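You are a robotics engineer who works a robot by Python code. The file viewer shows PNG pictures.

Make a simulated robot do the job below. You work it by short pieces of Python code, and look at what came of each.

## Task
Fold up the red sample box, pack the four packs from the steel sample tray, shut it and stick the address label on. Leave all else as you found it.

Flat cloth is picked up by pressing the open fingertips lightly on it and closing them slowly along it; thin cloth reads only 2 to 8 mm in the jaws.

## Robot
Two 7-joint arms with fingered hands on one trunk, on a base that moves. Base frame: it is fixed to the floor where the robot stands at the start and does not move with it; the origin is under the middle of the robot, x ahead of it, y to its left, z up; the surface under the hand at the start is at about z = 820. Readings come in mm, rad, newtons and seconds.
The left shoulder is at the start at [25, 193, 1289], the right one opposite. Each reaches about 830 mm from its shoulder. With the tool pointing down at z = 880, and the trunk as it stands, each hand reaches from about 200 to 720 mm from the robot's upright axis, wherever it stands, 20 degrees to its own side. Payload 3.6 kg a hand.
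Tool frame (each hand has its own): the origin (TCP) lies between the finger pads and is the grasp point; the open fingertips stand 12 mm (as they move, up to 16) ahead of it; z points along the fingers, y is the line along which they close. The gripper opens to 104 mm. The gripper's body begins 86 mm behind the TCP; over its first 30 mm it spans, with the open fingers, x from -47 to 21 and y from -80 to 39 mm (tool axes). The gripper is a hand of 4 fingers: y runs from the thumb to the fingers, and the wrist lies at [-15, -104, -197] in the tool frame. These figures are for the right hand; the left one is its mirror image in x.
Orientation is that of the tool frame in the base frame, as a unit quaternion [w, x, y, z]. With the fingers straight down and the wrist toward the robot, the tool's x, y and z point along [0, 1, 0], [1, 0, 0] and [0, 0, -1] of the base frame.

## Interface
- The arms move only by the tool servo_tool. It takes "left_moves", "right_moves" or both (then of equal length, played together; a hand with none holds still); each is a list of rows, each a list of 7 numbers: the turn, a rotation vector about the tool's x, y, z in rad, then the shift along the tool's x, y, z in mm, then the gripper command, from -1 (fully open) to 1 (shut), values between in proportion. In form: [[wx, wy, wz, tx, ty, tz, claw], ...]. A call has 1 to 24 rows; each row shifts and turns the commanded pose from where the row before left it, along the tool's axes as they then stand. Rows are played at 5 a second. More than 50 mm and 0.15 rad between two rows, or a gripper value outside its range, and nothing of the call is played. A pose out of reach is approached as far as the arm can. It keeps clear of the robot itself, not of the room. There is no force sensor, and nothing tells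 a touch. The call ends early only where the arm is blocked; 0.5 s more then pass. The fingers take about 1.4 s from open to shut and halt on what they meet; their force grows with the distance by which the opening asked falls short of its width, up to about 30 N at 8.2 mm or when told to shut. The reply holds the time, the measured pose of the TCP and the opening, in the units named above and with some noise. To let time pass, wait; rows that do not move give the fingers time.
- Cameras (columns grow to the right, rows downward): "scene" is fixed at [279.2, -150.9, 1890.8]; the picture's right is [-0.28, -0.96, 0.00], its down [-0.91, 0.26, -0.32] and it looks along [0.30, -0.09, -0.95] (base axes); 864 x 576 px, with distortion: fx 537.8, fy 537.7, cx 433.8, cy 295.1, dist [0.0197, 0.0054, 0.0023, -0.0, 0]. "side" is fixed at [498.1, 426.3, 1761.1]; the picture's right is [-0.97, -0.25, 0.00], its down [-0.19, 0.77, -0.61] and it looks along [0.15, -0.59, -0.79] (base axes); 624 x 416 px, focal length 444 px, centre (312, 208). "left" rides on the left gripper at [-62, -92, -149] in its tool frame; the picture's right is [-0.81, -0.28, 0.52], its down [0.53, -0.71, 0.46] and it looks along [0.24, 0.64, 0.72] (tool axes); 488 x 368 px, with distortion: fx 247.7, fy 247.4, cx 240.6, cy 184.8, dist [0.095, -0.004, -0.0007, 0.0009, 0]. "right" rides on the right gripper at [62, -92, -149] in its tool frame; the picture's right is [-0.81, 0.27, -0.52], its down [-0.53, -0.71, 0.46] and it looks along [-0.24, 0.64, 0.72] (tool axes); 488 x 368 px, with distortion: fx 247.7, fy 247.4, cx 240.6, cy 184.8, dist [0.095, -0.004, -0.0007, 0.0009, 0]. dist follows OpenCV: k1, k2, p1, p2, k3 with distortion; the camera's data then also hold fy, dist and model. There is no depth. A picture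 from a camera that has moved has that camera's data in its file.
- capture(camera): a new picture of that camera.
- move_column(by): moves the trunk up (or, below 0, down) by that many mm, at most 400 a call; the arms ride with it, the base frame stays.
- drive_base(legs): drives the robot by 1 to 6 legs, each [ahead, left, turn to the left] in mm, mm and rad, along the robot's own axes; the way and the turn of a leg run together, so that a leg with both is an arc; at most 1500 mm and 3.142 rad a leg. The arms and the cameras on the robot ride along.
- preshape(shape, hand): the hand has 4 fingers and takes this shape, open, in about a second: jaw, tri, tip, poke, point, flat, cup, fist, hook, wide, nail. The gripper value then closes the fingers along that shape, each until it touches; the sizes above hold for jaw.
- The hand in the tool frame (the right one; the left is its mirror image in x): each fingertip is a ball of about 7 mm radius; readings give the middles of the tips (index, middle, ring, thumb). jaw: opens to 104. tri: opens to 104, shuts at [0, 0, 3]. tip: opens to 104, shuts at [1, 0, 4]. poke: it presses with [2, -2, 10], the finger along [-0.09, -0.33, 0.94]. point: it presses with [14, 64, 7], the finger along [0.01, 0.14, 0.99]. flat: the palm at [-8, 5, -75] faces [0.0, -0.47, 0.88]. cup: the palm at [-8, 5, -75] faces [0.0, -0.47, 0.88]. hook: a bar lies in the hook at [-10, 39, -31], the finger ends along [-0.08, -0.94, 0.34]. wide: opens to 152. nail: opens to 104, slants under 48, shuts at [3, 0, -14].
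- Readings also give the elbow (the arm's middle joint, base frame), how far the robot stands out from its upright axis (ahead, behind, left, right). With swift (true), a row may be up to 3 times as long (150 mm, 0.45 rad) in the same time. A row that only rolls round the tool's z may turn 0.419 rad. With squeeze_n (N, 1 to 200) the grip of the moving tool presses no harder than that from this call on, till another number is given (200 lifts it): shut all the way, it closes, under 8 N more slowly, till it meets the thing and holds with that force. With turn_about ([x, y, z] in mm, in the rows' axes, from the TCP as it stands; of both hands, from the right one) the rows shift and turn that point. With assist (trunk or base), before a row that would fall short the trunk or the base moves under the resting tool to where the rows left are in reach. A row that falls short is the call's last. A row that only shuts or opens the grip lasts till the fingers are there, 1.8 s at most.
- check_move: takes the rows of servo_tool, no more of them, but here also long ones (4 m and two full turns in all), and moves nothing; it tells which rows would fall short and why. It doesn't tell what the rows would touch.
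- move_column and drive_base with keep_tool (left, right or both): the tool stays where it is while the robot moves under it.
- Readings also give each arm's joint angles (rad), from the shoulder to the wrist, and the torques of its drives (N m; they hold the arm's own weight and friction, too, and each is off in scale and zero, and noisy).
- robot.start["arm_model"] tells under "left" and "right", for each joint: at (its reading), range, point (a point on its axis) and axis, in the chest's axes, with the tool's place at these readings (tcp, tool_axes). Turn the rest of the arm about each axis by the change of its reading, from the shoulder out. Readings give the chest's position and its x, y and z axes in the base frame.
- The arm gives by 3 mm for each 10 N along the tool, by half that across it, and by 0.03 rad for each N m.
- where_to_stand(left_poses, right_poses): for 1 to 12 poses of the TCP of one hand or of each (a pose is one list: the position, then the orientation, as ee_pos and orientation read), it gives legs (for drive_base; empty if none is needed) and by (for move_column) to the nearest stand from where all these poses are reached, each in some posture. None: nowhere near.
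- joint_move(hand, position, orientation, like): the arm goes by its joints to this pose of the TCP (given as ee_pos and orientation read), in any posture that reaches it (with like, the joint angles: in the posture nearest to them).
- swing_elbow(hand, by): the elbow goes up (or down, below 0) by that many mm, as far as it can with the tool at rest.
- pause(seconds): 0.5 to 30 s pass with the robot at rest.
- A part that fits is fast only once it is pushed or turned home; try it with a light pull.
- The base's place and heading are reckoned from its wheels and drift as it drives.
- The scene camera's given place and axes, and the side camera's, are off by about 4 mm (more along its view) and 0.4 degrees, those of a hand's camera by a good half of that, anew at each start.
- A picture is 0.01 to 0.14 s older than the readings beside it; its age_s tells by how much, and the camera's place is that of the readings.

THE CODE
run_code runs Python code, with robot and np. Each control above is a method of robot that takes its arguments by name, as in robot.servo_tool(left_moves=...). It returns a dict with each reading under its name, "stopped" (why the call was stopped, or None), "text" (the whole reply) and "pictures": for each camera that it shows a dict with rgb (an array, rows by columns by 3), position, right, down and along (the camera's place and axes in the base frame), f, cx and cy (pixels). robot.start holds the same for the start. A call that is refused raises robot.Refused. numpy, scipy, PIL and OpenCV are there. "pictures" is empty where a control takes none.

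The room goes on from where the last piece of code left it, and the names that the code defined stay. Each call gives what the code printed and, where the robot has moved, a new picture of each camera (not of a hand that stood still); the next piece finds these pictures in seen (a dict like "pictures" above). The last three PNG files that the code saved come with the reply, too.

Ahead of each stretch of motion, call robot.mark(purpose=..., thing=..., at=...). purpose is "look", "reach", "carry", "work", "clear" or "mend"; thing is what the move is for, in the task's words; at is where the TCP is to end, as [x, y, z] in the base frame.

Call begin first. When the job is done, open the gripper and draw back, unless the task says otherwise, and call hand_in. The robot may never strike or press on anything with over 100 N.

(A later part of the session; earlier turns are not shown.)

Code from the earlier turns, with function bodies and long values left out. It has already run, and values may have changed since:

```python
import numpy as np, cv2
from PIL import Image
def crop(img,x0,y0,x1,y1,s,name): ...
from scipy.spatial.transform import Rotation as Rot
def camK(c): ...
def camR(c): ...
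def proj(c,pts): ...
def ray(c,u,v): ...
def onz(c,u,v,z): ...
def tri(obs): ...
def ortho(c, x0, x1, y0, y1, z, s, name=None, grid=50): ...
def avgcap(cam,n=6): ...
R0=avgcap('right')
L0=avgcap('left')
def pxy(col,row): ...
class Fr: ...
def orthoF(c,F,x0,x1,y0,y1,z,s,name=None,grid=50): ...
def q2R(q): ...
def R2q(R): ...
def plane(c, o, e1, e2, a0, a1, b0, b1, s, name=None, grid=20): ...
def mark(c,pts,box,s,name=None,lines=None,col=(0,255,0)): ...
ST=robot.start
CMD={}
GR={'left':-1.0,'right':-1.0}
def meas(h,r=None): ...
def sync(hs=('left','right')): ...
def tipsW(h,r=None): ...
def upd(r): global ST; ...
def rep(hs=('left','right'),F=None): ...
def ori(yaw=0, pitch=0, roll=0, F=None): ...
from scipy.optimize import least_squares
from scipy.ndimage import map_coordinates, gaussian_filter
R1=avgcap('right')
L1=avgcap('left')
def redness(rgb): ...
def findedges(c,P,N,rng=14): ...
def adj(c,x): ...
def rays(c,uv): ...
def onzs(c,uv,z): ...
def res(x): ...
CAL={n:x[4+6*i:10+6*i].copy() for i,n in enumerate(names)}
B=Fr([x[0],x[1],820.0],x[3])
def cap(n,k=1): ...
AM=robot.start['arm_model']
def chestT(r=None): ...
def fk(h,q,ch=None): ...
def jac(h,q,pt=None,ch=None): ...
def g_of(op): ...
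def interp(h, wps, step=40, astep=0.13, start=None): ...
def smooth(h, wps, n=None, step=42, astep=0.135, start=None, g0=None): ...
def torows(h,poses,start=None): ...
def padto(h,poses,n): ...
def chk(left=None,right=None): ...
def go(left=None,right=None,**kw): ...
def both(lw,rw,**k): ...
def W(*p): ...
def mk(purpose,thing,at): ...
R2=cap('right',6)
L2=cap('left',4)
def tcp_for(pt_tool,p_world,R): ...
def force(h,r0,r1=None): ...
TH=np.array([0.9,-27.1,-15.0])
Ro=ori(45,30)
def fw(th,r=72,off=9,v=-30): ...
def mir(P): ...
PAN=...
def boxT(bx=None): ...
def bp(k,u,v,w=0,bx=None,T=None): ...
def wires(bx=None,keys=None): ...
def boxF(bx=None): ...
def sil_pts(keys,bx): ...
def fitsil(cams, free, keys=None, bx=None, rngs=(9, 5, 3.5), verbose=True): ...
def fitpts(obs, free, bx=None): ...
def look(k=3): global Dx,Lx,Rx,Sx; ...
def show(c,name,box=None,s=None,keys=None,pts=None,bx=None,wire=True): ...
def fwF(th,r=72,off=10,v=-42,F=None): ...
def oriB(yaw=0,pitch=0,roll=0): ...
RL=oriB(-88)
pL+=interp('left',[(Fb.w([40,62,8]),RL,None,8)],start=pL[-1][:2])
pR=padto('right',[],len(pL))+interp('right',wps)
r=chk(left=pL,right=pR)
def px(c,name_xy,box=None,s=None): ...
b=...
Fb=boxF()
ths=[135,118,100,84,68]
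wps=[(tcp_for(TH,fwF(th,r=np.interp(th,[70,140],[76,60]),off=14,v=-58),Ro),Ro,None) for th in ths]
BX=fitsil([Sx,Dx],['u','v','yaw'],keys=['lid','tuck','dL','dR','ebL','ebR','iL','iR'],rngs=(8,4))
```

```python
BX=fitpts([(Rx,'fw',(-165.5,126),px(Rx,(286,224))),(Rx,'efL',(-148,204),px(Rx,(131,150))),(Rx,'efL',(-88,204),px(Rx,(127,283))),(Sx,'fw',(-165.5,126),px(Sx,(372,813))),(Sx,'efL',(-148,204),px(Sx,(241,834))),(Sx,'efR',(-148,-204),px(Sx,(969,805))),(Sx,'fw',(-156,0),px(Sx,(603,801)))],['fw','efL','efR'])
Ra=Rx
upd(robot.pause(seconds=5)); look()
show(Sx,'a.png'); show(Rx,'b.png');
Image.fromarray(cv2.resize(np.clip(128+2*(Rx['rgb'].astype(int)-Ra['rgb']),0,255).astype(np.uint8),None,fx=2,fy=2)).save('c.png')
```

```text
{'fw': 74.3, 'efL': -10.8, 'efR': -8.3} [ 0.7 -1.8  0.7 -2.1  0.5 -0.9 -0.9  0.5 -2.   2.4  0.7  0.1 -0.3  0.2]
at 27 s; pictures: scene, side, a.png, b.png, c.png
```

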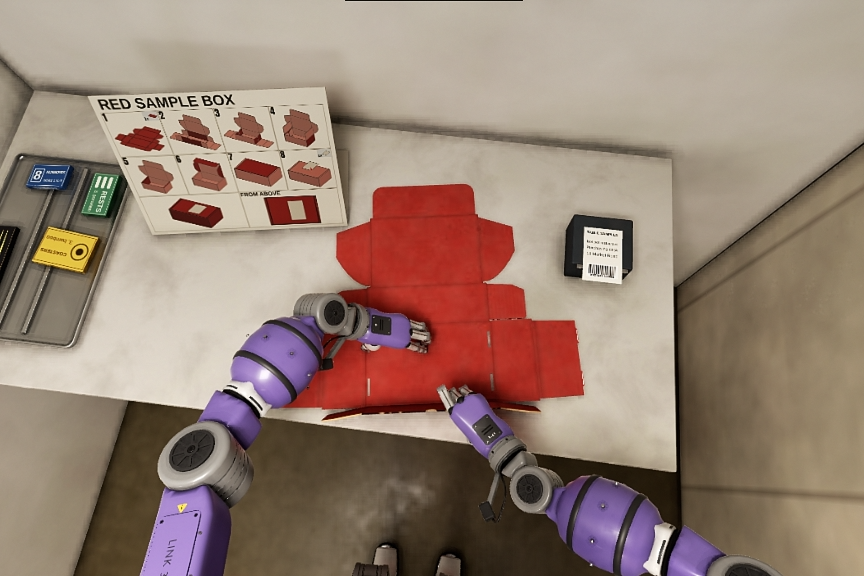

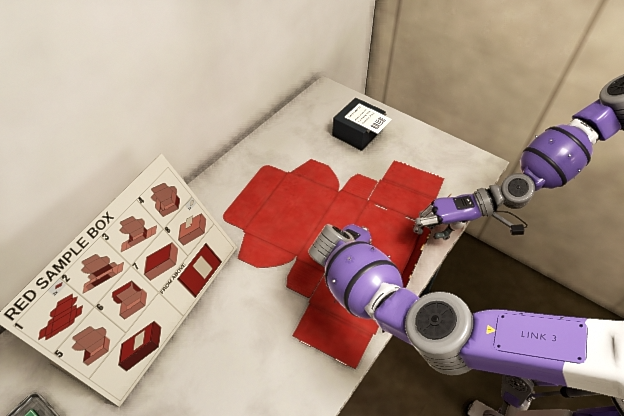

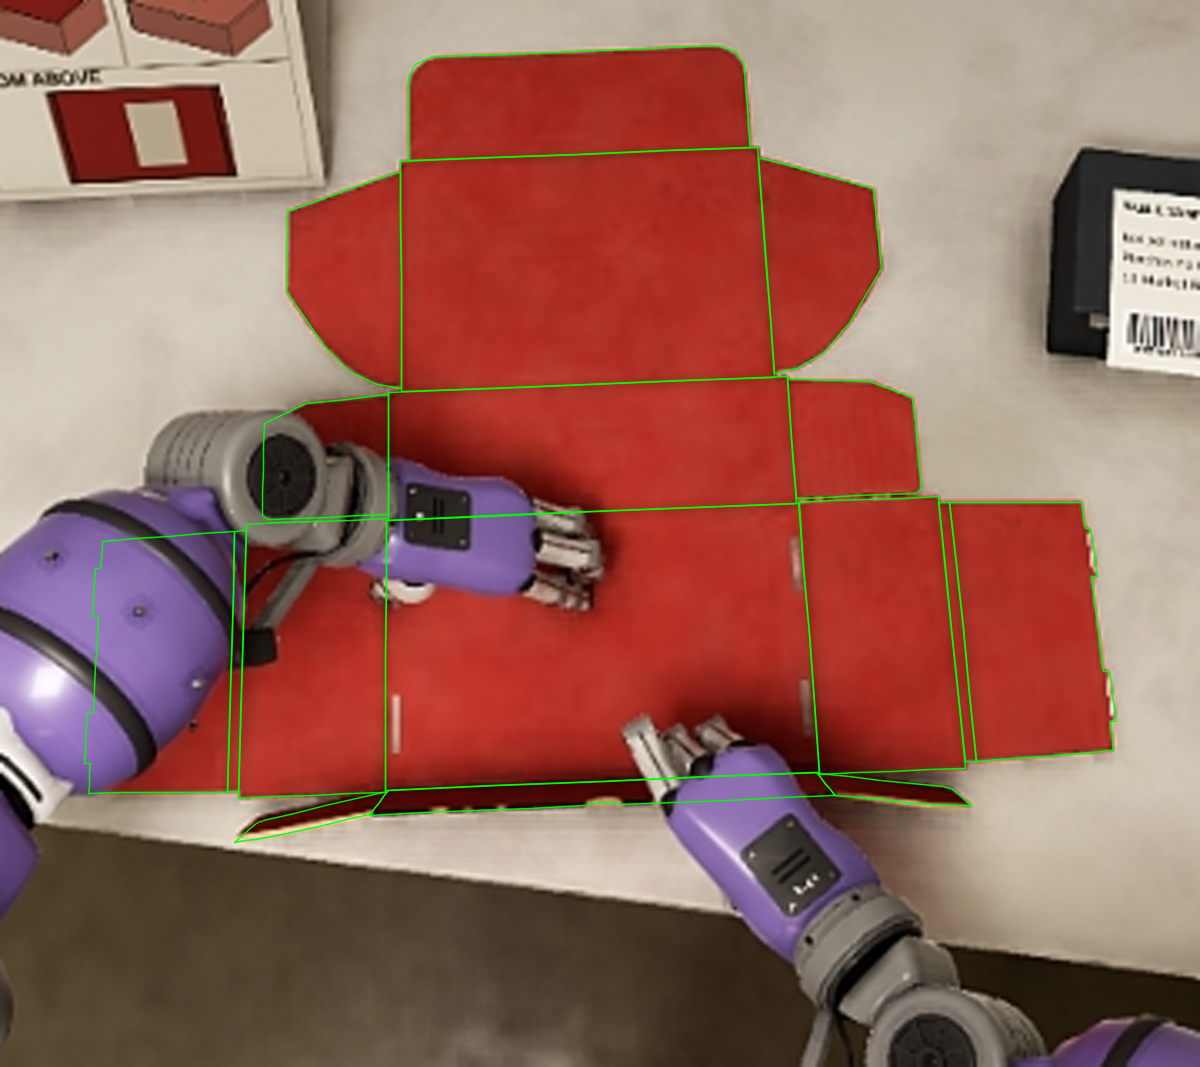

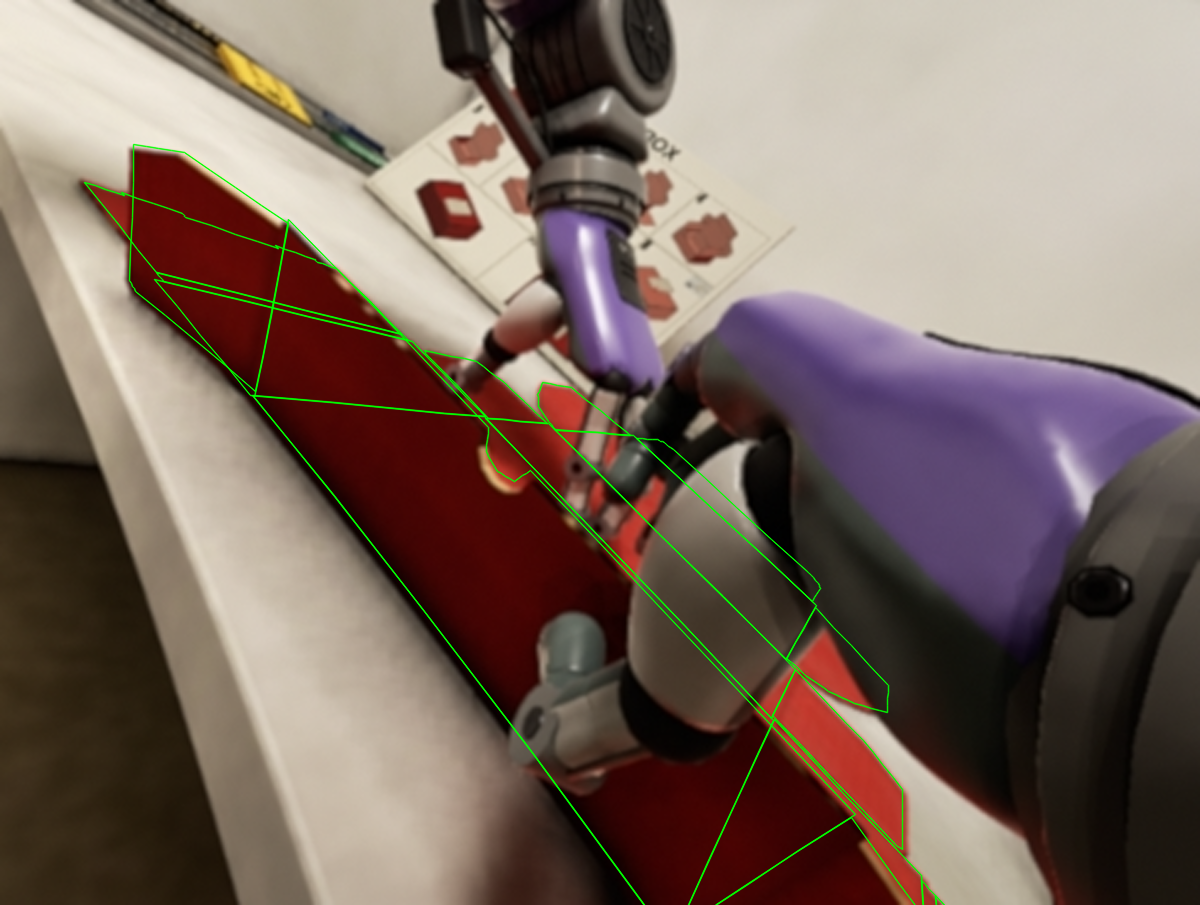

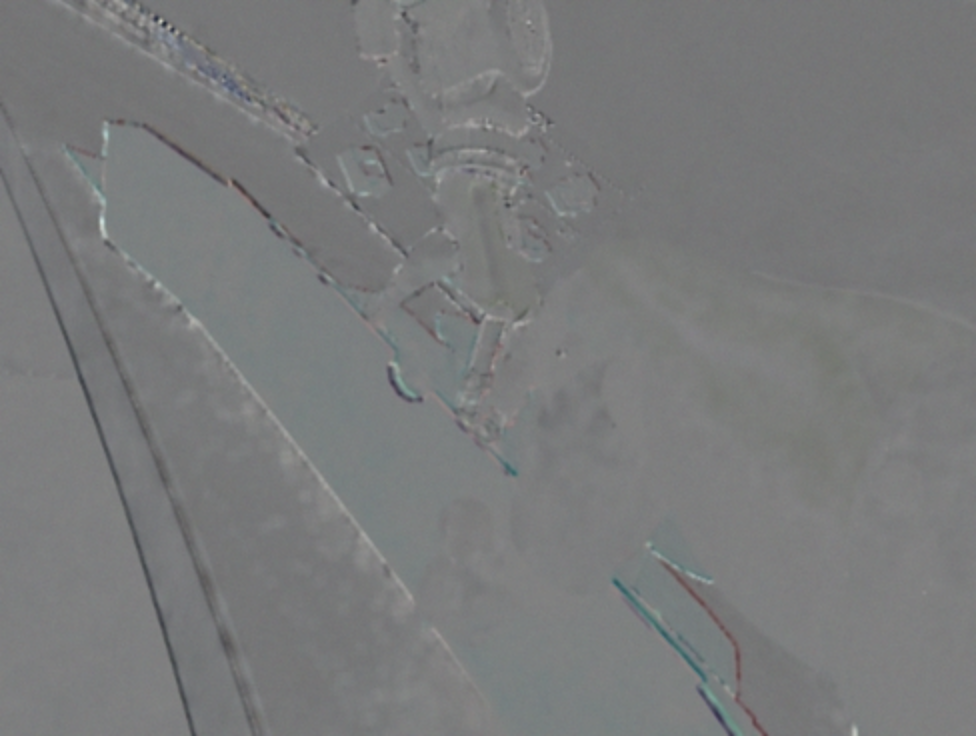

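```python
def ik(h,p,R,q0=None,ch=None,it=60):
    m=AM[h]; lo,hi=np.array(m['range']).T; q=np.array(ST[h+'_joint angles'] if q0 is None else q0,float); qi=q.copy()
    def rs(q):
        pp,RR,_,_=fk(h,q,ch); return np.r_[(pp-p),Rot.from_matrix(RR@R.T).as_rotvec()*300,(q-qi)*0.8]
    so=least_squares(rs,np.clip(q,lo+0.031,hi-0.031),bounds=(lo+0.03,hi-0.03),max_nfev=it)
    return so.x,np.linalg.norm(so.fun[:6])
def chest_shift(du=0,dv=0,dz=0):
    o,C=chestT(); return o+B.R@[du,dv,dz],C
def two(a,b,l1,l2,side):
    d=b-a; L=np.linalg.norm(d); L=min(L,l1+l2-0.01); e=d/np.linalg.norm(d); x=(L*L+l1*l1-l2*l2)/(2*L); hh=np.sqrt(max(l1*l1-x*x,0))
    n=np.cross([1,0,0],e); n/=np.linalg.norm(n); return a+e*x-n*hh*side
def handcaps(h,tips):
    t=np.array(tips,float)*([1,1,1] if h=='right' else [-1,1,1]); C=[]
    for i,m in enumerate([(11,30,-72),(-11,32,-77),(-33,28,-76)]):
        m=np.array(m,float); L=[(43,42),(47,46),(44,43)][i]; j=two(m,t[i],*L,1); C+=[(m,j,9.5),(j,t[i],8)]
    m=np.array([-2,-28,-92.]); j=two(m,t[3],76,24,-1); mid=m+(j-m)*0.45
    C+=[(m,mid,15),(mid,j,9),(j,t[3],8)]
    for x in (4,-12,-29): C.append((np.array([x,22,-84.]),np.array([x,-45,-126.]),18))
    C+=[(np.array([-15,-62,-141.]),np.array([-15,-70,-152.]),35),(np.array([-15,-104,-197.]),np.array([-15,-105,-198.]),52),(np.array([66,-100,-158.]),np.array([67,-101,-159.]),21)]
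    mm=np.array([1,1,1] if h=='right' else [-1,1,1])
    return [(a*mm,b*mm,r) for a,b,r in C]
def jawtips(h,op):
    s=op/104; o=np.array([[6,59,3],[-11,59,4],[-28,60,0],[0,-60,2.]]); c=np.array([[6,7,4],[-11,7,4],[-27,8,0],[0,-8,3.]])
    return (c+(o-c)*s)*([1,1,1] if h=='right' else [-1,1,1])
def capsW(h,p,R,tips,q=None,ch=None):
    C=[(p+R@a,p+R@b,r) for a,b,r in handcaps(h,tips)]
    if q is not None:
        pts=fk(h,q,ch)[2]; C+=[(pts[1],pts[3],50),(pts[3],pts[5],42),(pts[3]*0.42+pts[5]*0.58,pts[3]*0.35+pts[5]*0.65,62)]
    return C
CN=['i1','i2','m1','m2','r1','r2','t0','t1','t2','p','p','p','flange','wrist','cam','upper','fore','bulge']
from matplotlib.path import Path as MP
def clear(C,bx=None,keys=None,lim=12):
    T=boxT(bx); out={}
    for k in keys or PAN:
        R,t=T[k]; poly=np.array(PAN[k][3],float); mp=MP(poly); A=poly; Bq=np.roll(poly,-1,0)
        for n,(a,b,r) in zip(CN,C):
            P=(np.linspace(a,b,9)-t)@R; xy=P[:,:2]
            d=xy[:,None]-A; e=Bq-A; s=np.clip((d*e).sum(2)/(e*e).sum(1),0,1); de=np.linalg.norm(d-s[...,None]*e,axis=2).min(1)
            de[mp.contains_points(xy)]=0; dd=np.hypot(de,P[:,2]).min()-r-1.5
            if dd<lim: out[(k,n)]=min(out.get((k,n),99),round(float(dd)))
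    for n,(a,b,r) in zip(CN,C):
        l=B.l(a if a[2]<b[2] else b)
        if l[0]>-117-r and l[2]-r<lim: out[('table',n)]=round(float(l[2]-r))
    return out
def draw(scenes,name,F=None,lim=((-250,420),(-450,450),(-20,380)),s=0.62):
    F=F or boxF(); rows=[]
    for bx,Cs in scenes:
        ims=[]
        for (i,si),(j,sj) in (((1,-1),(0,-1)),((0,1),(2,-1)),((1,-1),(2,-1))):
            w=int((lim[i][1]-lim[i][0])*s); hh=int(max(np.ptp(lim[0]),np.ptp(lim[2]))*s); im=np.full((hh,w,3),255,np.uint8)
            f=lambda P:(int((P[i]-lim[i][0] if si>0 else lim[i][1]-P[i])*s),int((lim[j][1]-P[j])*s))
            for C,col in zip(Cs,[(150,150,255),(120,210,120)]):
                for a,b,r in C: cv2.line(im,f(F.l(a)),f(F.l(b)),col,max(1,int(2*r*s)),cv2.LINE_AA)
                for a,b,r in C: cv2.line(im,f(F.l(a)),f(F.l(b)),(0,0,90),1,cv2.LINE_AA)
            for L in wires(bx):
                q=[f(p) for p in F.l(L)]
                for a,b in zip(q[:-1],q[1:]): cv2.line(im,a,b,(200,0,0),1,cv2.LINE_AA)
            cv2.rectangle(im,(0,0),(w-1,hh-1),(0,0,0),1); ims.append(im)
        rows.append(np.hstack(ims))
    Image.fromarray(np.vstack(rows)).save(name)
Fb=boxF()
FLAT_L=np.array([[-12,103,-30],[11,107,-30],[34,98,-33],[-42,25,-60.]])
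def flatR(head,slope,sup,h='left',F=None):
    # flat hand: fingers head toward 'head' (deg), sloping down by 'slope', supinated by 'sup' about the finger line
    F=F or boxF(); R0=ori(head,28-slope,0,F); fd=R0@np.array([0,0.883,0.469])
    return Rot.from_rotvec(fd*np.radians(-sup if h=='left' else sup)).as_matrix()@R0
tests={'Rpinch':('right',Fb.w([-99,-5,60]),oriB(0,10,25)),'Rlift':('right',Fb.w([-20,-5,215]),oriB(0,-20,25)),
 'Rlean':('right',Fb.w([-35,-55,12]),oriB(88,0,45)),'Rlean2':('right',Fb.w([-35,-55,12]),oriB(88,0,-45))}
for nm,tp,R_ in [('Lunder',(125,70,16),flatR(-80,10,0)),('L45',(150,60,55),flatR(-90,15,20)),('L90',(93,60,70),flatR(-95,20,70)),('L143',(28,60,52),flatR(-95,22,35))]:
    tests[nm]=('left',tcp_for(FLAT_L[1],Fb.w(tp),R_),R_)
for du,dz in ((100,0),(140,0),(140,-80),(180,0)):
    print('stance',du,dz)
    ch=chest_shift(du,0,dz)
    for k,(h,p,R_) in tests.items():
        q,e=ik(h,p,R_,ch=ch); wr=fk(h,q,ch)[2][5]
        print('  ',k,round(e,1),q.round(2),'wrist',B.l(wr).round(0))
print(B.l(chestT()[0]))
```

```text
Traceback (most recent call last):
  File "code19", line 32, in <module>
    from matplotlib.path import Path as MP
ModuleNotFoundError: No module named 'matplotlib'
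at 27 s; pictures: none, as the robot has not moved
```

```python
def inpoly(poly,xy):
    pl=poly.astype(np.float32); return np.array([cv2.pointPolygonTest(pl,(float(a),float(b)),False)>=0 for a,b in xy])
def clear(C,bx=None,keys=None,lim=12):
    T=boxT(bx); out={}
    for k in keys or PAN:
        R,t=T[k]; poly=np.array(PAN[k][3],float); A=poly; Bq=np.roll(poly,-1,0)
        for n,(a,b,r) in zip(CN,C):
            P=(np.linspace(a,b,13)-t)@R; xy=P[:,:2]
            d=xy[:,None]-A; e=Bq-A; s=np.clip((d*e).sum(2)/(e*e).sum(1),0,1); de=np.linalg.norm(d-s[...,None]*e,axis=2).min(1)
            de[inpoly(poly,xy)]=0; dd=np.hypot(de,P[:,2]).min()-r-1.5
            if dd<lim: out[k+'/'+n]=min(out.get(k+'/'+n,99),round(float(dd)))
    for n,(a,b,r) in zip(CN,C):
        l=B.l(a if a[2]<b[2] else b)
        if l[0]>-117-r and l[2]-r<lim: out['table/'+n]=round(float(l[2]-r))
    return out
def draw(scenes,name,F=None,lim=((-250,420),(-450,450),(-20,380)),s=0.62):
    F=F or boxF(); rows=[]
    for bx,Cs in scenes:
        ims=[]
        for (i,si),(j,sj) in (((1,-1),(0,-1)),((0,1),(2,-1)),((1,-1),(2,-1))):
            w=int((lim[i][1]-lim[i][0])*s); hh=int(max(np.ptp(lim[0]),np.ptp(lim[2]))*s); im=np.full((hh,w,3),255,np.uint8)
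            f=lambda P:(int((P[i]-lim[i][0] if si>0 else lim[i][1]-P[i])*s),int((lim[j][1]-P[j])*s))
            for C,col in zip(Cs,[(150,150,255),(120,210,120)]):
                for a,b,r in C: cv2.line(im,f(F.l(a)),f(F.l(b)),col,max(1,int(2*r*s)),cv2.LINE_AA)
                for a,b,r in C: cv2.line(im,f(F.l(a)),f(F.l(b)),(0,0,90),1,cv2.LINE_AA)
            for L in wires(bx):
                q=[f(p) for p in F.l(L)]
                for a,b in zip(q[:-1],q[1:]): cv2.line(im,a,b,(200,0,0),1,cv2.LINE_AA)
            cv2.rectangle(im,(0,0),(w-1,hh-1),(0,0,0),1); ims.append(im)
        rows.append(np.hstack(ims))
    Image.fromarray(np.vstack(rows)).save(name)
Fb=boxF()
FLAT_L=np.array([[-12,103,-30],[11,107,-30],[34,98,-33],[-42,25,-60.]])
def flatR(head,slope,sup,h='left',F=None):
    F=F or boxF(); R0=ori(head,28-slope,0,F); fd=R0@np.array([0,0.883,0.469])
    return Rot.from_rotvec(fd*np.radians(-sup if h=='left' else sup)).as_matrix()@R0
tests={'Rpinch':('right',Fb.w([-99,-5,60]),oriB(0,10,25)),'Rlift':('right',Fb.w([-20,-5,215]),oriB(0,-20,25)),
 'Rlean':('right',Fb.w([-35,-55,12]),oriB(88,0,45)),'Rlean2':('right',Fb.w([-35,-55,12]),oriB(88,0,-45))}
for nm,tp,R_ in [('Lunder',(125,70,16),flatR(-80,10,0)),('L45',(150,60,55),flatR(-90,15,20)),('L90',(93,60,70),flatR(-95,20,70)),('L143',(28,60,52),flatR(-95,22,35))]:
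    tests[nm]=('left',tcp_for(FLAT_L[1],Fb.w(tp),R_),R_)
for du,dz in ((100,0),(140,0),(140,-80),(180,0)):
    print('stance',du,dz)
    ch=chest_shift(du,0,dz)
    for k,(h,p,R_) in tests.items():
        q,e=ik(h,p,R_,ch=ch); wr=fk(h,q,ch)[2][5]
        print('  ',k,round(e,1),q.round(2),'wrist',B.l(wr).round(0))
print(B.l(chestT()[0]))
```

```text
stance 100 0
   Rpinch 0.0 [ 1.09  0.77 -1.84  2.2  -0.26 -1.04  2.03] wrist [-189. -138.  213.]
   Rlift 0.0 [ 1.58  0.68 -1.5   1.95  1.3  -1.05  1.18] wrist [  -3. -127.  409.]
   Rlean 24.8 [ 1.28 -0.01 -1.87  0.19 -0.68  1.65  1.77] wrist [ 140. -156.  159.]
   Rlean2 0.0 [ 1.53  0.61 -2.39  1.87 -0.77 -0.56  1.1 ] wrist [-111. -188.  162.]
   Lunder 0.0 [ 0.91  0.57 -0.99  0.73  2.2  -0.96 -1.82] wrist [ 59. 322. 110.]
   L45 12.4 [ 1.23  0.34 -1.12  0.19  2.12 -1.4  -1.64] wrist [133. 317. 174.]
   L90 3.1 [ 1.24  0.33 -1.2   0.2   2.19 -1.77 -0.85] wrist [134. 314. 175.]
   L143 0.0 [ 1.1   0.8  -1.35  1.2   2.16 -1.15 -1.02] wrist [ 59. 290. 186.]
stance 140 0
   Rpinch 0.0 [ 0.99  0.78 -1.85  2.28 -0.35 -1.12  2.02] wrist [-189. -138.  213.]
   Rlift 0.0 [ 1.66  0.73 -1.61  2.11  1.25 -1.01  1.34] wrist [  -3. -127.  409.]
   Rlean 0.1 [ 1.28  0.07 -1.9   0.4  -0.65  1.57  1.82] wrist [ 165. -152.  141.]
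   Rlean2 0.0 [ 1.49  0.64 -2.41  1.98 -0.75 -0.65  0.99] wrist [-111. -188.  162.]
   Lunder 0.0 [ 0.79  0.71 -1.    1.02  2.21 -0.84 -1.74] wrist [ 59. 322. 110.]
   L45 0.0 [ 1.1   0.57 -1.17  0.68  2.17 -1.26 -1.46] wrist [146. 321. 166.]
   L90 0.0 [ 1.13  0.64 -1.31  0.82  2.35 -1.53 -0.67] wrist [137. 315. 173.]
   L143 0.0 [ 1.06  0.91 -1.39  1.4   2.15 -1.05 -0.98] wrist [ 59. 290. 186.]
stance 140 -80
   Rpinch 10.1 [ 1.05  0.82 -1.72  2.48 -0.15 -1.25  1.87] wrist [-183. -136.  206.]
   Rlift 0.0 [ 1.71  0.73 -1.4   2.13  1.42 -1.2   1.32] wrist [  -3. -127.  409.]
   Rlean 0.0 [ 1.5   0.31 -1.96  0.95 -0.57  1.41  2.04] wrist [ 165. -152.  141.]
   Rlean2 0.0 [ 1.79  0.65 -2.54  2.23 -0.58 -0.72  0.97] wrist [-111. -188.  162.]
   Lunder 0.0 [ 0.88  0.92 -1.1   1.36  2.19 -0.75 -1.5 ] wrist [ 59. 322. 110.]
   L45 0.0 [ 1.18  0.77 -1.21  1.05  2.19 -1.21 -1.22] wrist [146. 321. 166.]
   L90 0.0 [ 1.25  0.82 -1.37  1.14  2.43 -1.47 -0.48] wrist [137. 315. 173.]
   L143 0.0 [ 1.19  1.04 -1.39  1.62  2.16 -1.08 -0.81] wrist [ 59. 290. 186.]
stance 180 0
   Rpinch 0.0 [ 0.88  0.79 -1.87  2.35 -0.47 -1.2   2.  ] wrist [-189. -138.  213.]
   Rlift 0.0 [ 1.73  0.76 -1.73  2.26  1.17 -0.98  1.5 ] wrist [  -3. -127.  409.]
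   Rlean 0.0 [ 1.34  0.27 -1.99  0.89 -0.61  1.32  1.94] wrist [ 165. -152.  141.]
   Rlean2 0.0 [ 1.43  0.67 -2.42  2.07 -0.75 -0.74  0.9 ] wrist [-111. -188.  162.]
   Lunder 0.0 [ 0.68  0.82 -1.01  1.23  2.22 -0.74 -1.72] wrist [ 59. 322. 110.]
   L45 0.0 [ 1.02  0.74 -1.2   1.01  2.2  -1.12 -1.37] wrist [146. 321. 166.]
   L90 0.0 [ 1.09  0.8  -1.38  1.11  2.41 -1.39 -0.63] wrist [137. 315. 173.]
   L143 0.0 [ 1.02  1.01 -1.43  1.57  2.14 -0.95 -0.96] wrist [ 59. 290. 186.]
[-491.704  -23.382  473.5  ]
at 27 s; pictures: none, as the robot has not moved
```

```python
Fb=boxF()
def Ry(a): return Rot.from_euler('y',a,degrees=True).as_matrix()
def Rxx(a): return Rot.from_euler('x',a,degrees=True).as_matrix()
def Rz(a): return Rot.from_euler('z',a,degrees=True).as_matrix()
Rp=oriB(0,16)@Ry(25)
pPin=Fb.w([-98.5,3,60]); pPre=Fb.w([-108,-15,112])
hd=ST['robot x, y, heading'][2]; dmove=Rot.from_euler('z',hd).apply([160,12,0])
RLw=flatR(-88,16,0); pLw=tcp_for(FLAT_L[1],Fb.w([140,255,105]),RLw)-dmove
pl=both([(CMD['left'][0]+Fb.R@[0,15,45],CMD['left'][1],None),(pLw,RLw,None)],[(CMD['right'][0]+Fb.R@[-8,0,28],Ro,None),(pPre,Rp,None)])
r=chk(**pl); print(Fb.l(pLw))
for ps,h,tp in ((pl['left'],'left',jawtips('left',104)),(pl['right'],'right',ST['right_fingertips'])):
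    print([clear(capsW(h,p,R,tp),lim=5) for p,R,g in ps])
```

```text
every row is in reach
left fingertips at the last pose, as now bent (base frame): [[525.0, 117.0, 882.0], [542.0, 112.0, 881.0], [558.0, 108.0, 886.0], [555.0, 228.0, 859.0]]
right fingertips at the last pose, as now bent (base frame): [[400.0, -195.0, 952.0], [358.0, -208.0, 969.0], [351.0, -225.0, 968.0], [348.0, -181.0, 938.0]]
[-34.246 367.208  53.409]
[{}, {}, {}, {}, {}, {}, {}, {}, {}, {}, {}, {}]
[{}, {}, {}, {}, {}, {}, {}, {}, {}, {}, {}, {}]
at 27 s; pictures: scene, side
```

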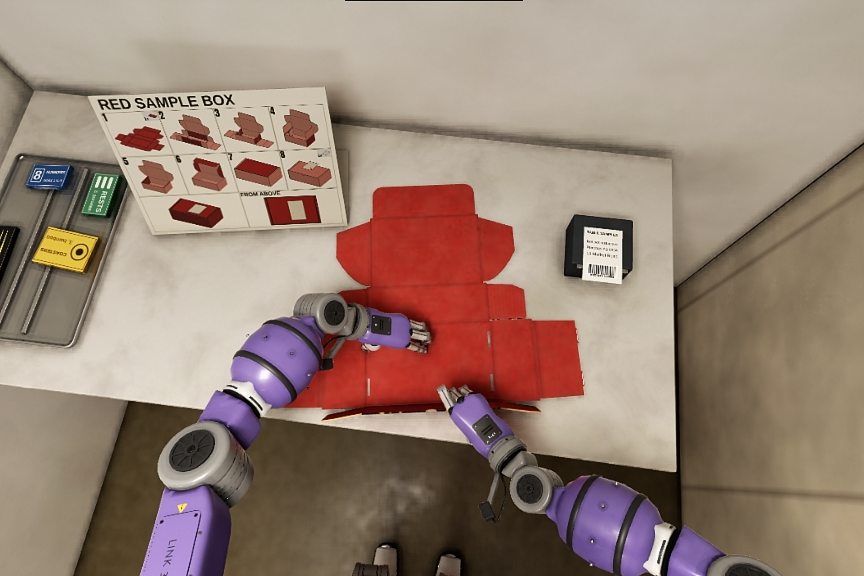

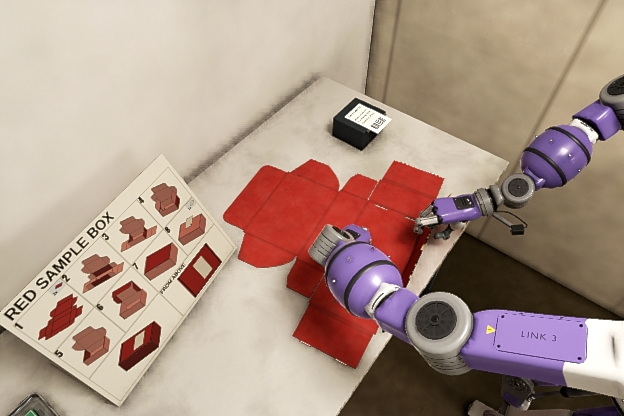

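```python
mk('reach','front wall and back wall of the red sample box',pPre)
go(**pl)
upd(robot.preshape(shape='flat',hand='left')); upd(robot.preshape(shape='jaw',hand='right')); GR['right']=-1.0
rep(F=Fb)
r=upd(robot.drive_base(legs=[[160,12,0]],keep_tool='right')); print(r['text'][:200])
sync(); rep(F=Fb); look()
show(Sx,'a.png',box=(180,170,620,560)); show(Lx,'b.png',pts=tipsW('left')); show(Rx,'c.png',pts=tipsW('right'));
```

```text
left tcp [-34.  367.   53.5] err [ 0.3 -0.2  0.1] rot [-0.2 -0.3  0. ] open 0.1 flat
   tips [[-42.5, 279.0, 93.9], [-20.5, 267.8, 94.2], [2.6, 278.6, 97.6], [-73.2, 319.7, 111.7]] tool [[-11.5, 94.2, -21.0], [10.1, 106.0, -18.7], [33.6, 96.9, -24.0], [-40.6, 57.2, -47.3]]
   q [0.986, 1.033, -1.077, 0.935, 2.299, -1.271, -1.869] tau [11.86, 9.11, 5.16, 2.12, 0.86, -0.35, 0.16] elb [-288.  486.  344.]
right tcp [-105.8  -16.6  111.5] err [ 2.2 -1.6 -0.5] rot [-0.4 -0.2  0.2] open 90.8 jaw
   tips [[-52.0, -9.6, 126.8], [-52.5, -24.4, 117.9], [-51.7, -40.5, 114.2], [-161.4, -14.8, 94.3]] tool [[6.0, 55.9, 3.1], [-10.9, 52.9, 4.6], [-27.1, 52.6, 1.3], [1.5, -58.2, 1.8]]
   q [1.375, 0.803, -1.878, 2.101, -0.148, -0.808, 2.016] tau [12.55, 1.95, 5.79, 3.41, -0.53, 0.03, -0.01] elb [-353. -363.  364.]
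t 31.9 base [0.3, -2.6, -0.408] chest [5.9, -2.6, 1291.8] [0.8912, -0.3918, -0.2284]
time: 35.6
left_ee_pos: [691.0, 119.1, 873.5]
left_orientation: [0.105, 0.989, -0.103, -0.01]
left_opening: 0.1
left_shape: flat
left_fingertips: [[-11.5, 94.2, -21.0], [10.1, 106.0, -18.7], [33.6, 96
left tcp [122.1 353.7  53.5] err [0. 0. 0.] rot [0. 0. 0.] open 0.1 flat
   tips [[113.8, 265.6, 93.8], [135.8, 254.4, 94.0], [158.9, 265.3, 97.4], [83.1, 306.2, 111.7]] tool [[-11.5, 94.2, -21.0], [10.1, 106.0, -18.7], [33.6, 96.9, -24.0], [-40.6, 57.2, -47.3]]
   q [0.986, 1.033, -1.077, 0.934, 2.299, -1.271, -1.869] tau [12.22, 8.35, 4.98, 2.21, 0.77, -0.32, 0.17] elb [-132.  471.  342.]
right tcp [-109.6  -18.   112.9] err [0. 0. 0.] rot [0. 0. 0.] open 95.6 jaw
   tips [[-53.8, -11.1, 128.5], [-51.2, -26.3, 122.1], [-49.1, -41.6, 118.0], [-165.6, -17.0, 95.6]] tool [[5.8, 57.9, 3.3], [-10.9, 58.6, 3.2], [-26.7, 59.4, 0.9], [0.8, -58.6, 1.4]]
   q [1.089, 0.923, -2.007, 2.496, -0.541, -1.168, 2.005] tau [7.21, 3.85, 2.65, 5.8, -0.72, 0.0, -0.08] elb [-263. -394.  320.]
t 35.6 base [146.9, -53.1, -0.41] chest [153.4, -54.0, 1292.1] [0.8916, -0.3911, -0.2283]
at 38 s; pictures: scene, right, left, side, a.png, b.png, c.png
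```

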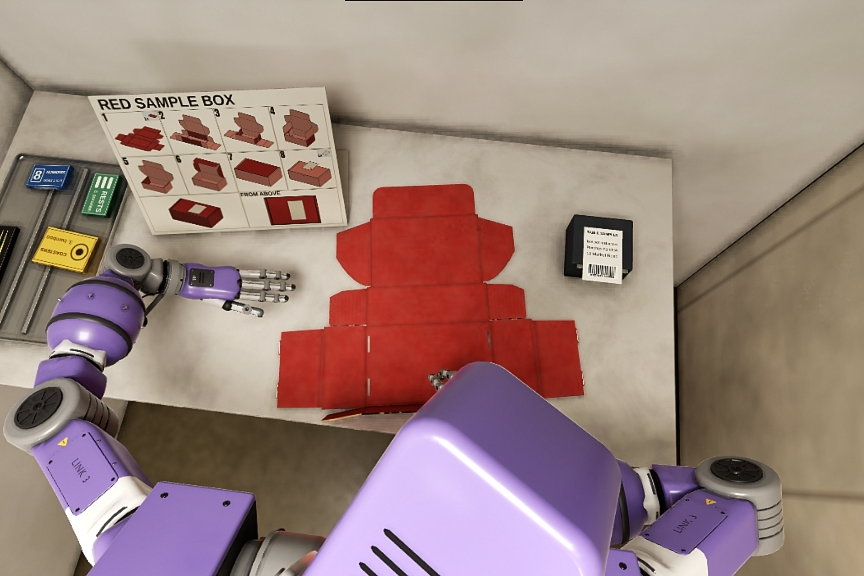

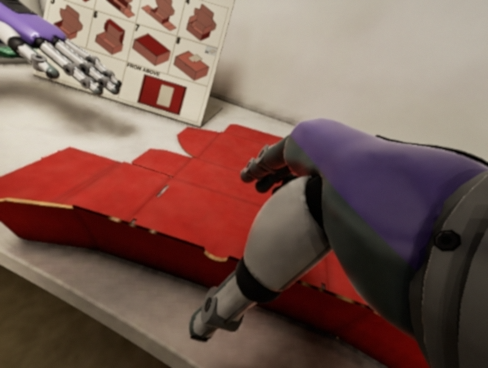

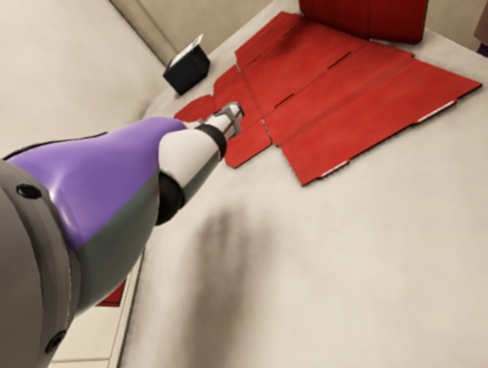

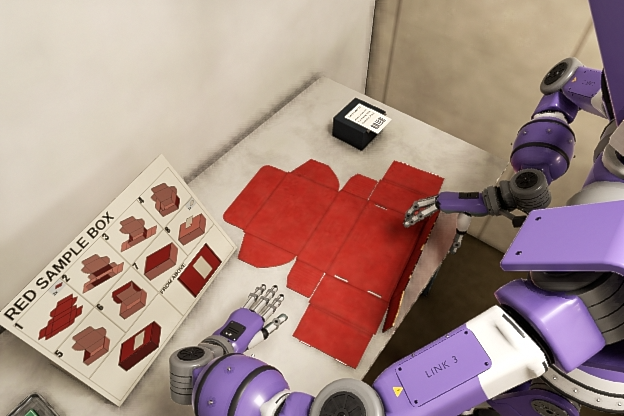

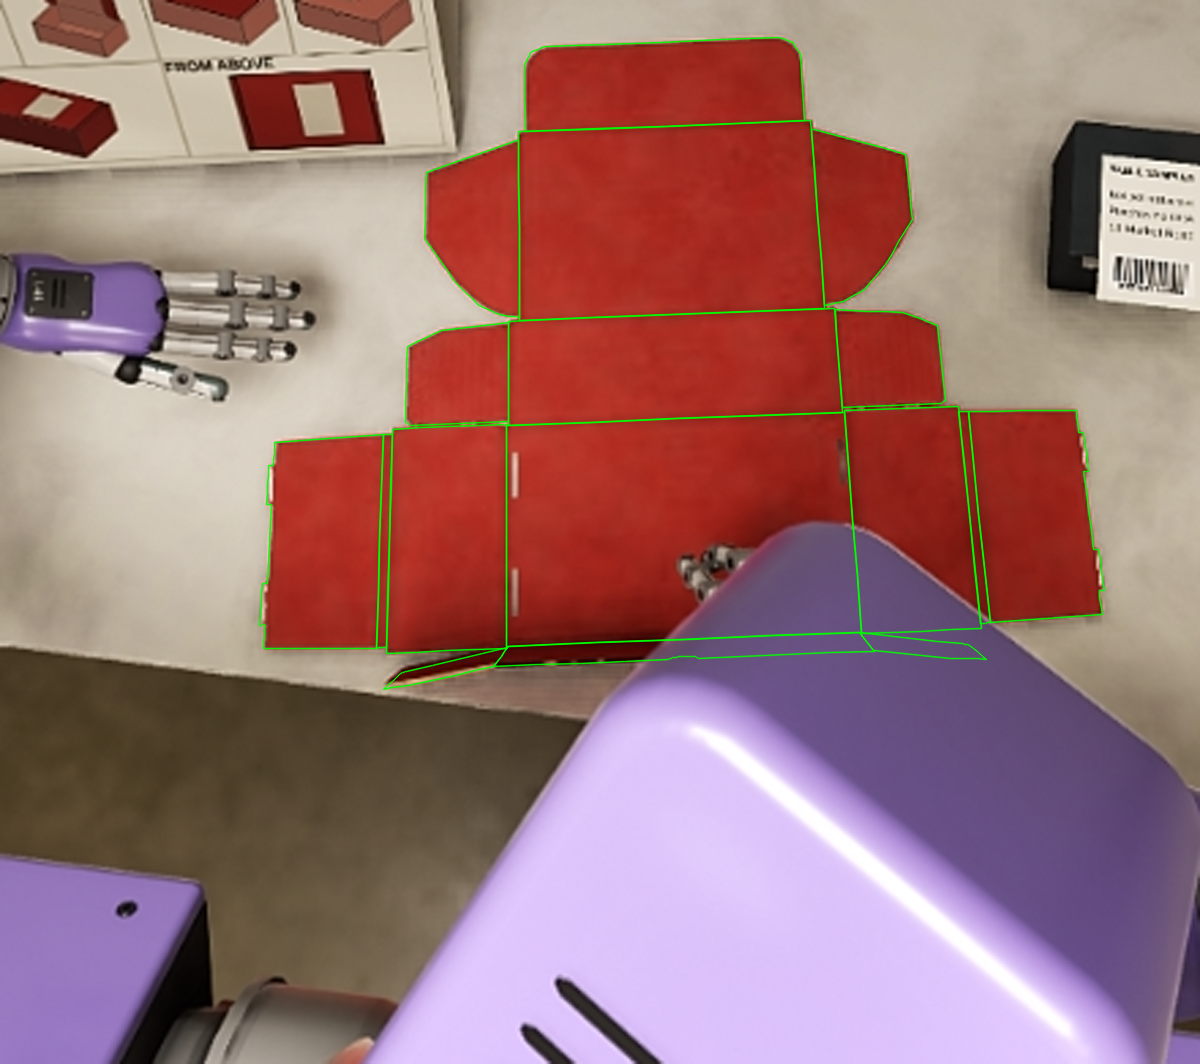

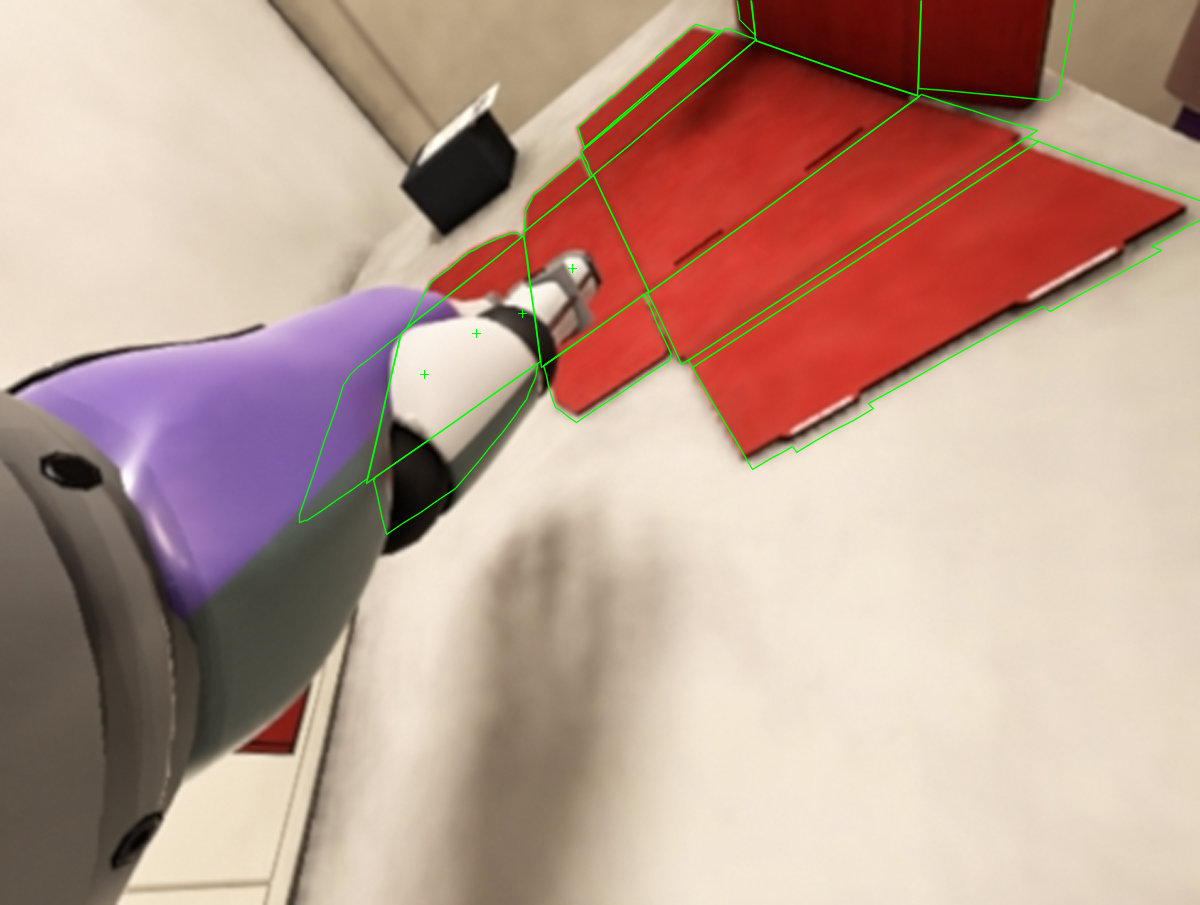

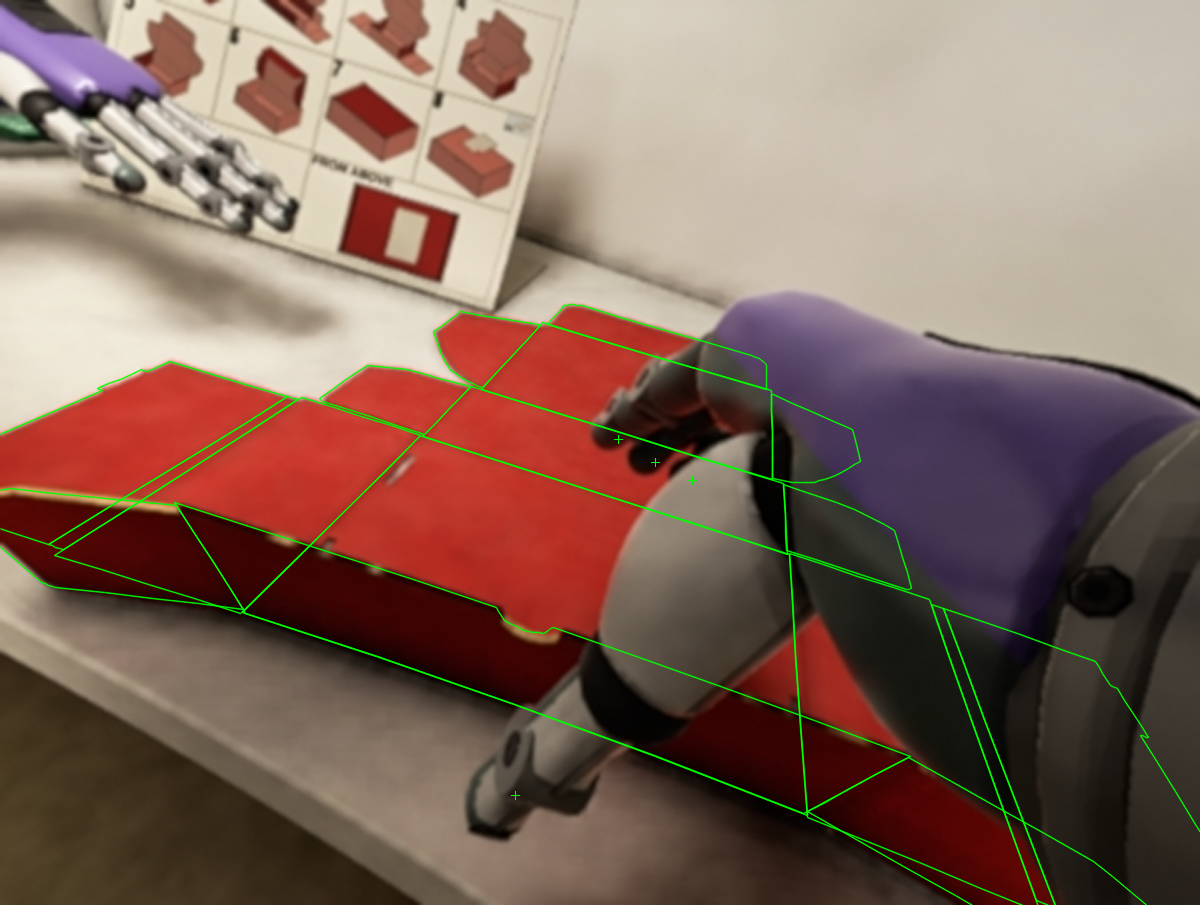

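```python
def edgeobs(c,bx,keys=None,rng=12):
    SP=sil_pts(keys or list(PAN),bx); T=boxT(bx)
    P,Tn,N=[np.array([T[s[0]][0]@s[j]+(T[s[0]][1] if j==1 else 0) for s in SP]) for j in (1,2,3)]
    Nn=np.array([T[s[0]][0][:,2] for s in SP])
    # silhouette lies on the face nearer the camera when the edge faces away, on the far face otherwise
    vw=c['position']-P; P=P+Nn*(1.5*np.sign((Nn*vw).sum(1))*-np.sign((N*vw).sum(1)))[:,None]
    g=c['rgb'].astype(float); rd=redness(c['rgb']); H,W_=rd.shape
    a=proj(c,P); t=proj(c,P+Tn)-a; nn=proj(c,P+N)-a; n=np.c_[t[:,1],-t[:,0]]; n/=np.linalg.norm(n,axis=1)[:,None]; n*=np.sign((n*nn).sum(1))[:,None]
    ss=np.arange(-rng,rng+.01,0.25); idx=[];tg=[]
    for i in range(len(P)):
        uv=a[i]+ss[:,None]*n[i]
        if camR(c)[2]@(P[i]-c['position'])<40 or uv.min()<2 or uv[:,0].max()>W_-3 or uv[:,1].max()>H-3: continue
        co=uv[:,::-1].T; r=map_coordinates(rd,co,order=1)
        if r[:3].min()<0.33 or r[-3:].max()>0.14: continue
        gg=map_coordinates(g[...,1],co,order=1); bb=map_coordinates(g[...,2],co,order=1)
        if gg[-3:].mean()<120 or bb[-2]>gg[-2]+6: continue
        th=(gg[:3].mean()+gg[-3:].mean())/2; k=np.where((gg[:-1]<th)&(gg[1:]>=th))[0]
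        if len(k)!=1: continue
        k=k[0]; f=(th-gg[k])/(gg[k+1]-gg[k]); idx.append(i); tg.append(uv[k]*(1-f)+uv[k+1]*f)
    return P[idx],np.array(tg).reshape(-1,2),n[idx]
flatk=['lid','tuck','dL','dR','ebL','ebR','iL','iR','sL','sR']
BX0={k:0.0 for k in BX}; BX0['z']=1.5
VW=[('left',adj(L1,CAL['left']),BX0,0),('left',L2,BX0,0),('left',Lx,dict(BX),1),('right',adj(R1,CAL['right']),BX0,0),('right',R2,BX0,0),('right',Ra,dict(BX),0),('right',Rx,dict(BX),1),('left',adj(L0,CAL['left']),BX0,2),('right',adj(R0,CAL['right']),BX0,2)]
def calib(VW,it=3):
    ng=max(v[3] for v in VW)+1; x=np.zeros(12+3*ng)
    def camx(n,c,g,x):
        c=adj(c,x[:6] if n=='left' else x[6:12]); o=x[12+3*g:15+3*g]; Rg=Rot.from_euler('z',o[2]).as_matrix()
        c['position']=Rg@(c['position']-B.o)+B.o+[o[0],o[1],0]
        for k in ('right','down','along'): c[k]=Rg@c[k]
        return c
    for rng in (14,7,4)[:it]:
        ob=[edgeobs(camx(n,c,g,x),bx,flatk,rng) for n,c,bx,g in VW]
        def rs(x,sp=False):
            o=[((proj(camx(n,c,g,x),P)-tg)*nn).sum(1) for (n,c,bx,g),(P,tg,nn) in zip(VW,ob)]
            if sp: return o
            return np.concatenate(o+[x[:12]/np.tile([2,2,3,.004,.004,.004],2),x[12:]/np.tile([3,3,.005],ng)])
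        so=least_squares(rs,x,loss='cauchy',x_scale='jac'); x=so.x
    print(x[:6],x[6:12],x[12:]); print([(len(o),np.abs(o).mean().round(2)) for o in rs(x,True)]); return x,camx
xc,camx=calib(VW)
show(camx('left',Lx,1,xc),'a.png'); show(camx('left',L2,0,xc),'b.png',bx=BX0);
```

```text
[ 0.417 -1.716 -4.591  0.001 -0.     0.002] [ 1.939  3.3    0.196 -0.005 -0.002  0.   ] [ 2.646  1.474 -0.001  2.276  6.363 -0.003 -0.373 -1.472 -0.004]
[(165, np.float64(0.33)), (68, np.float64(0.57)), (176, np.float64(0.19)), (124, np.float64(0.51)), (79, np.float64(0.58)), (98, np.float64(0.77)), (128, np.float64(0.25)), (160, np.float64(0.27)), (247, np.float64(0.27))]
at 38 s; pictures: a.png, b.png
```

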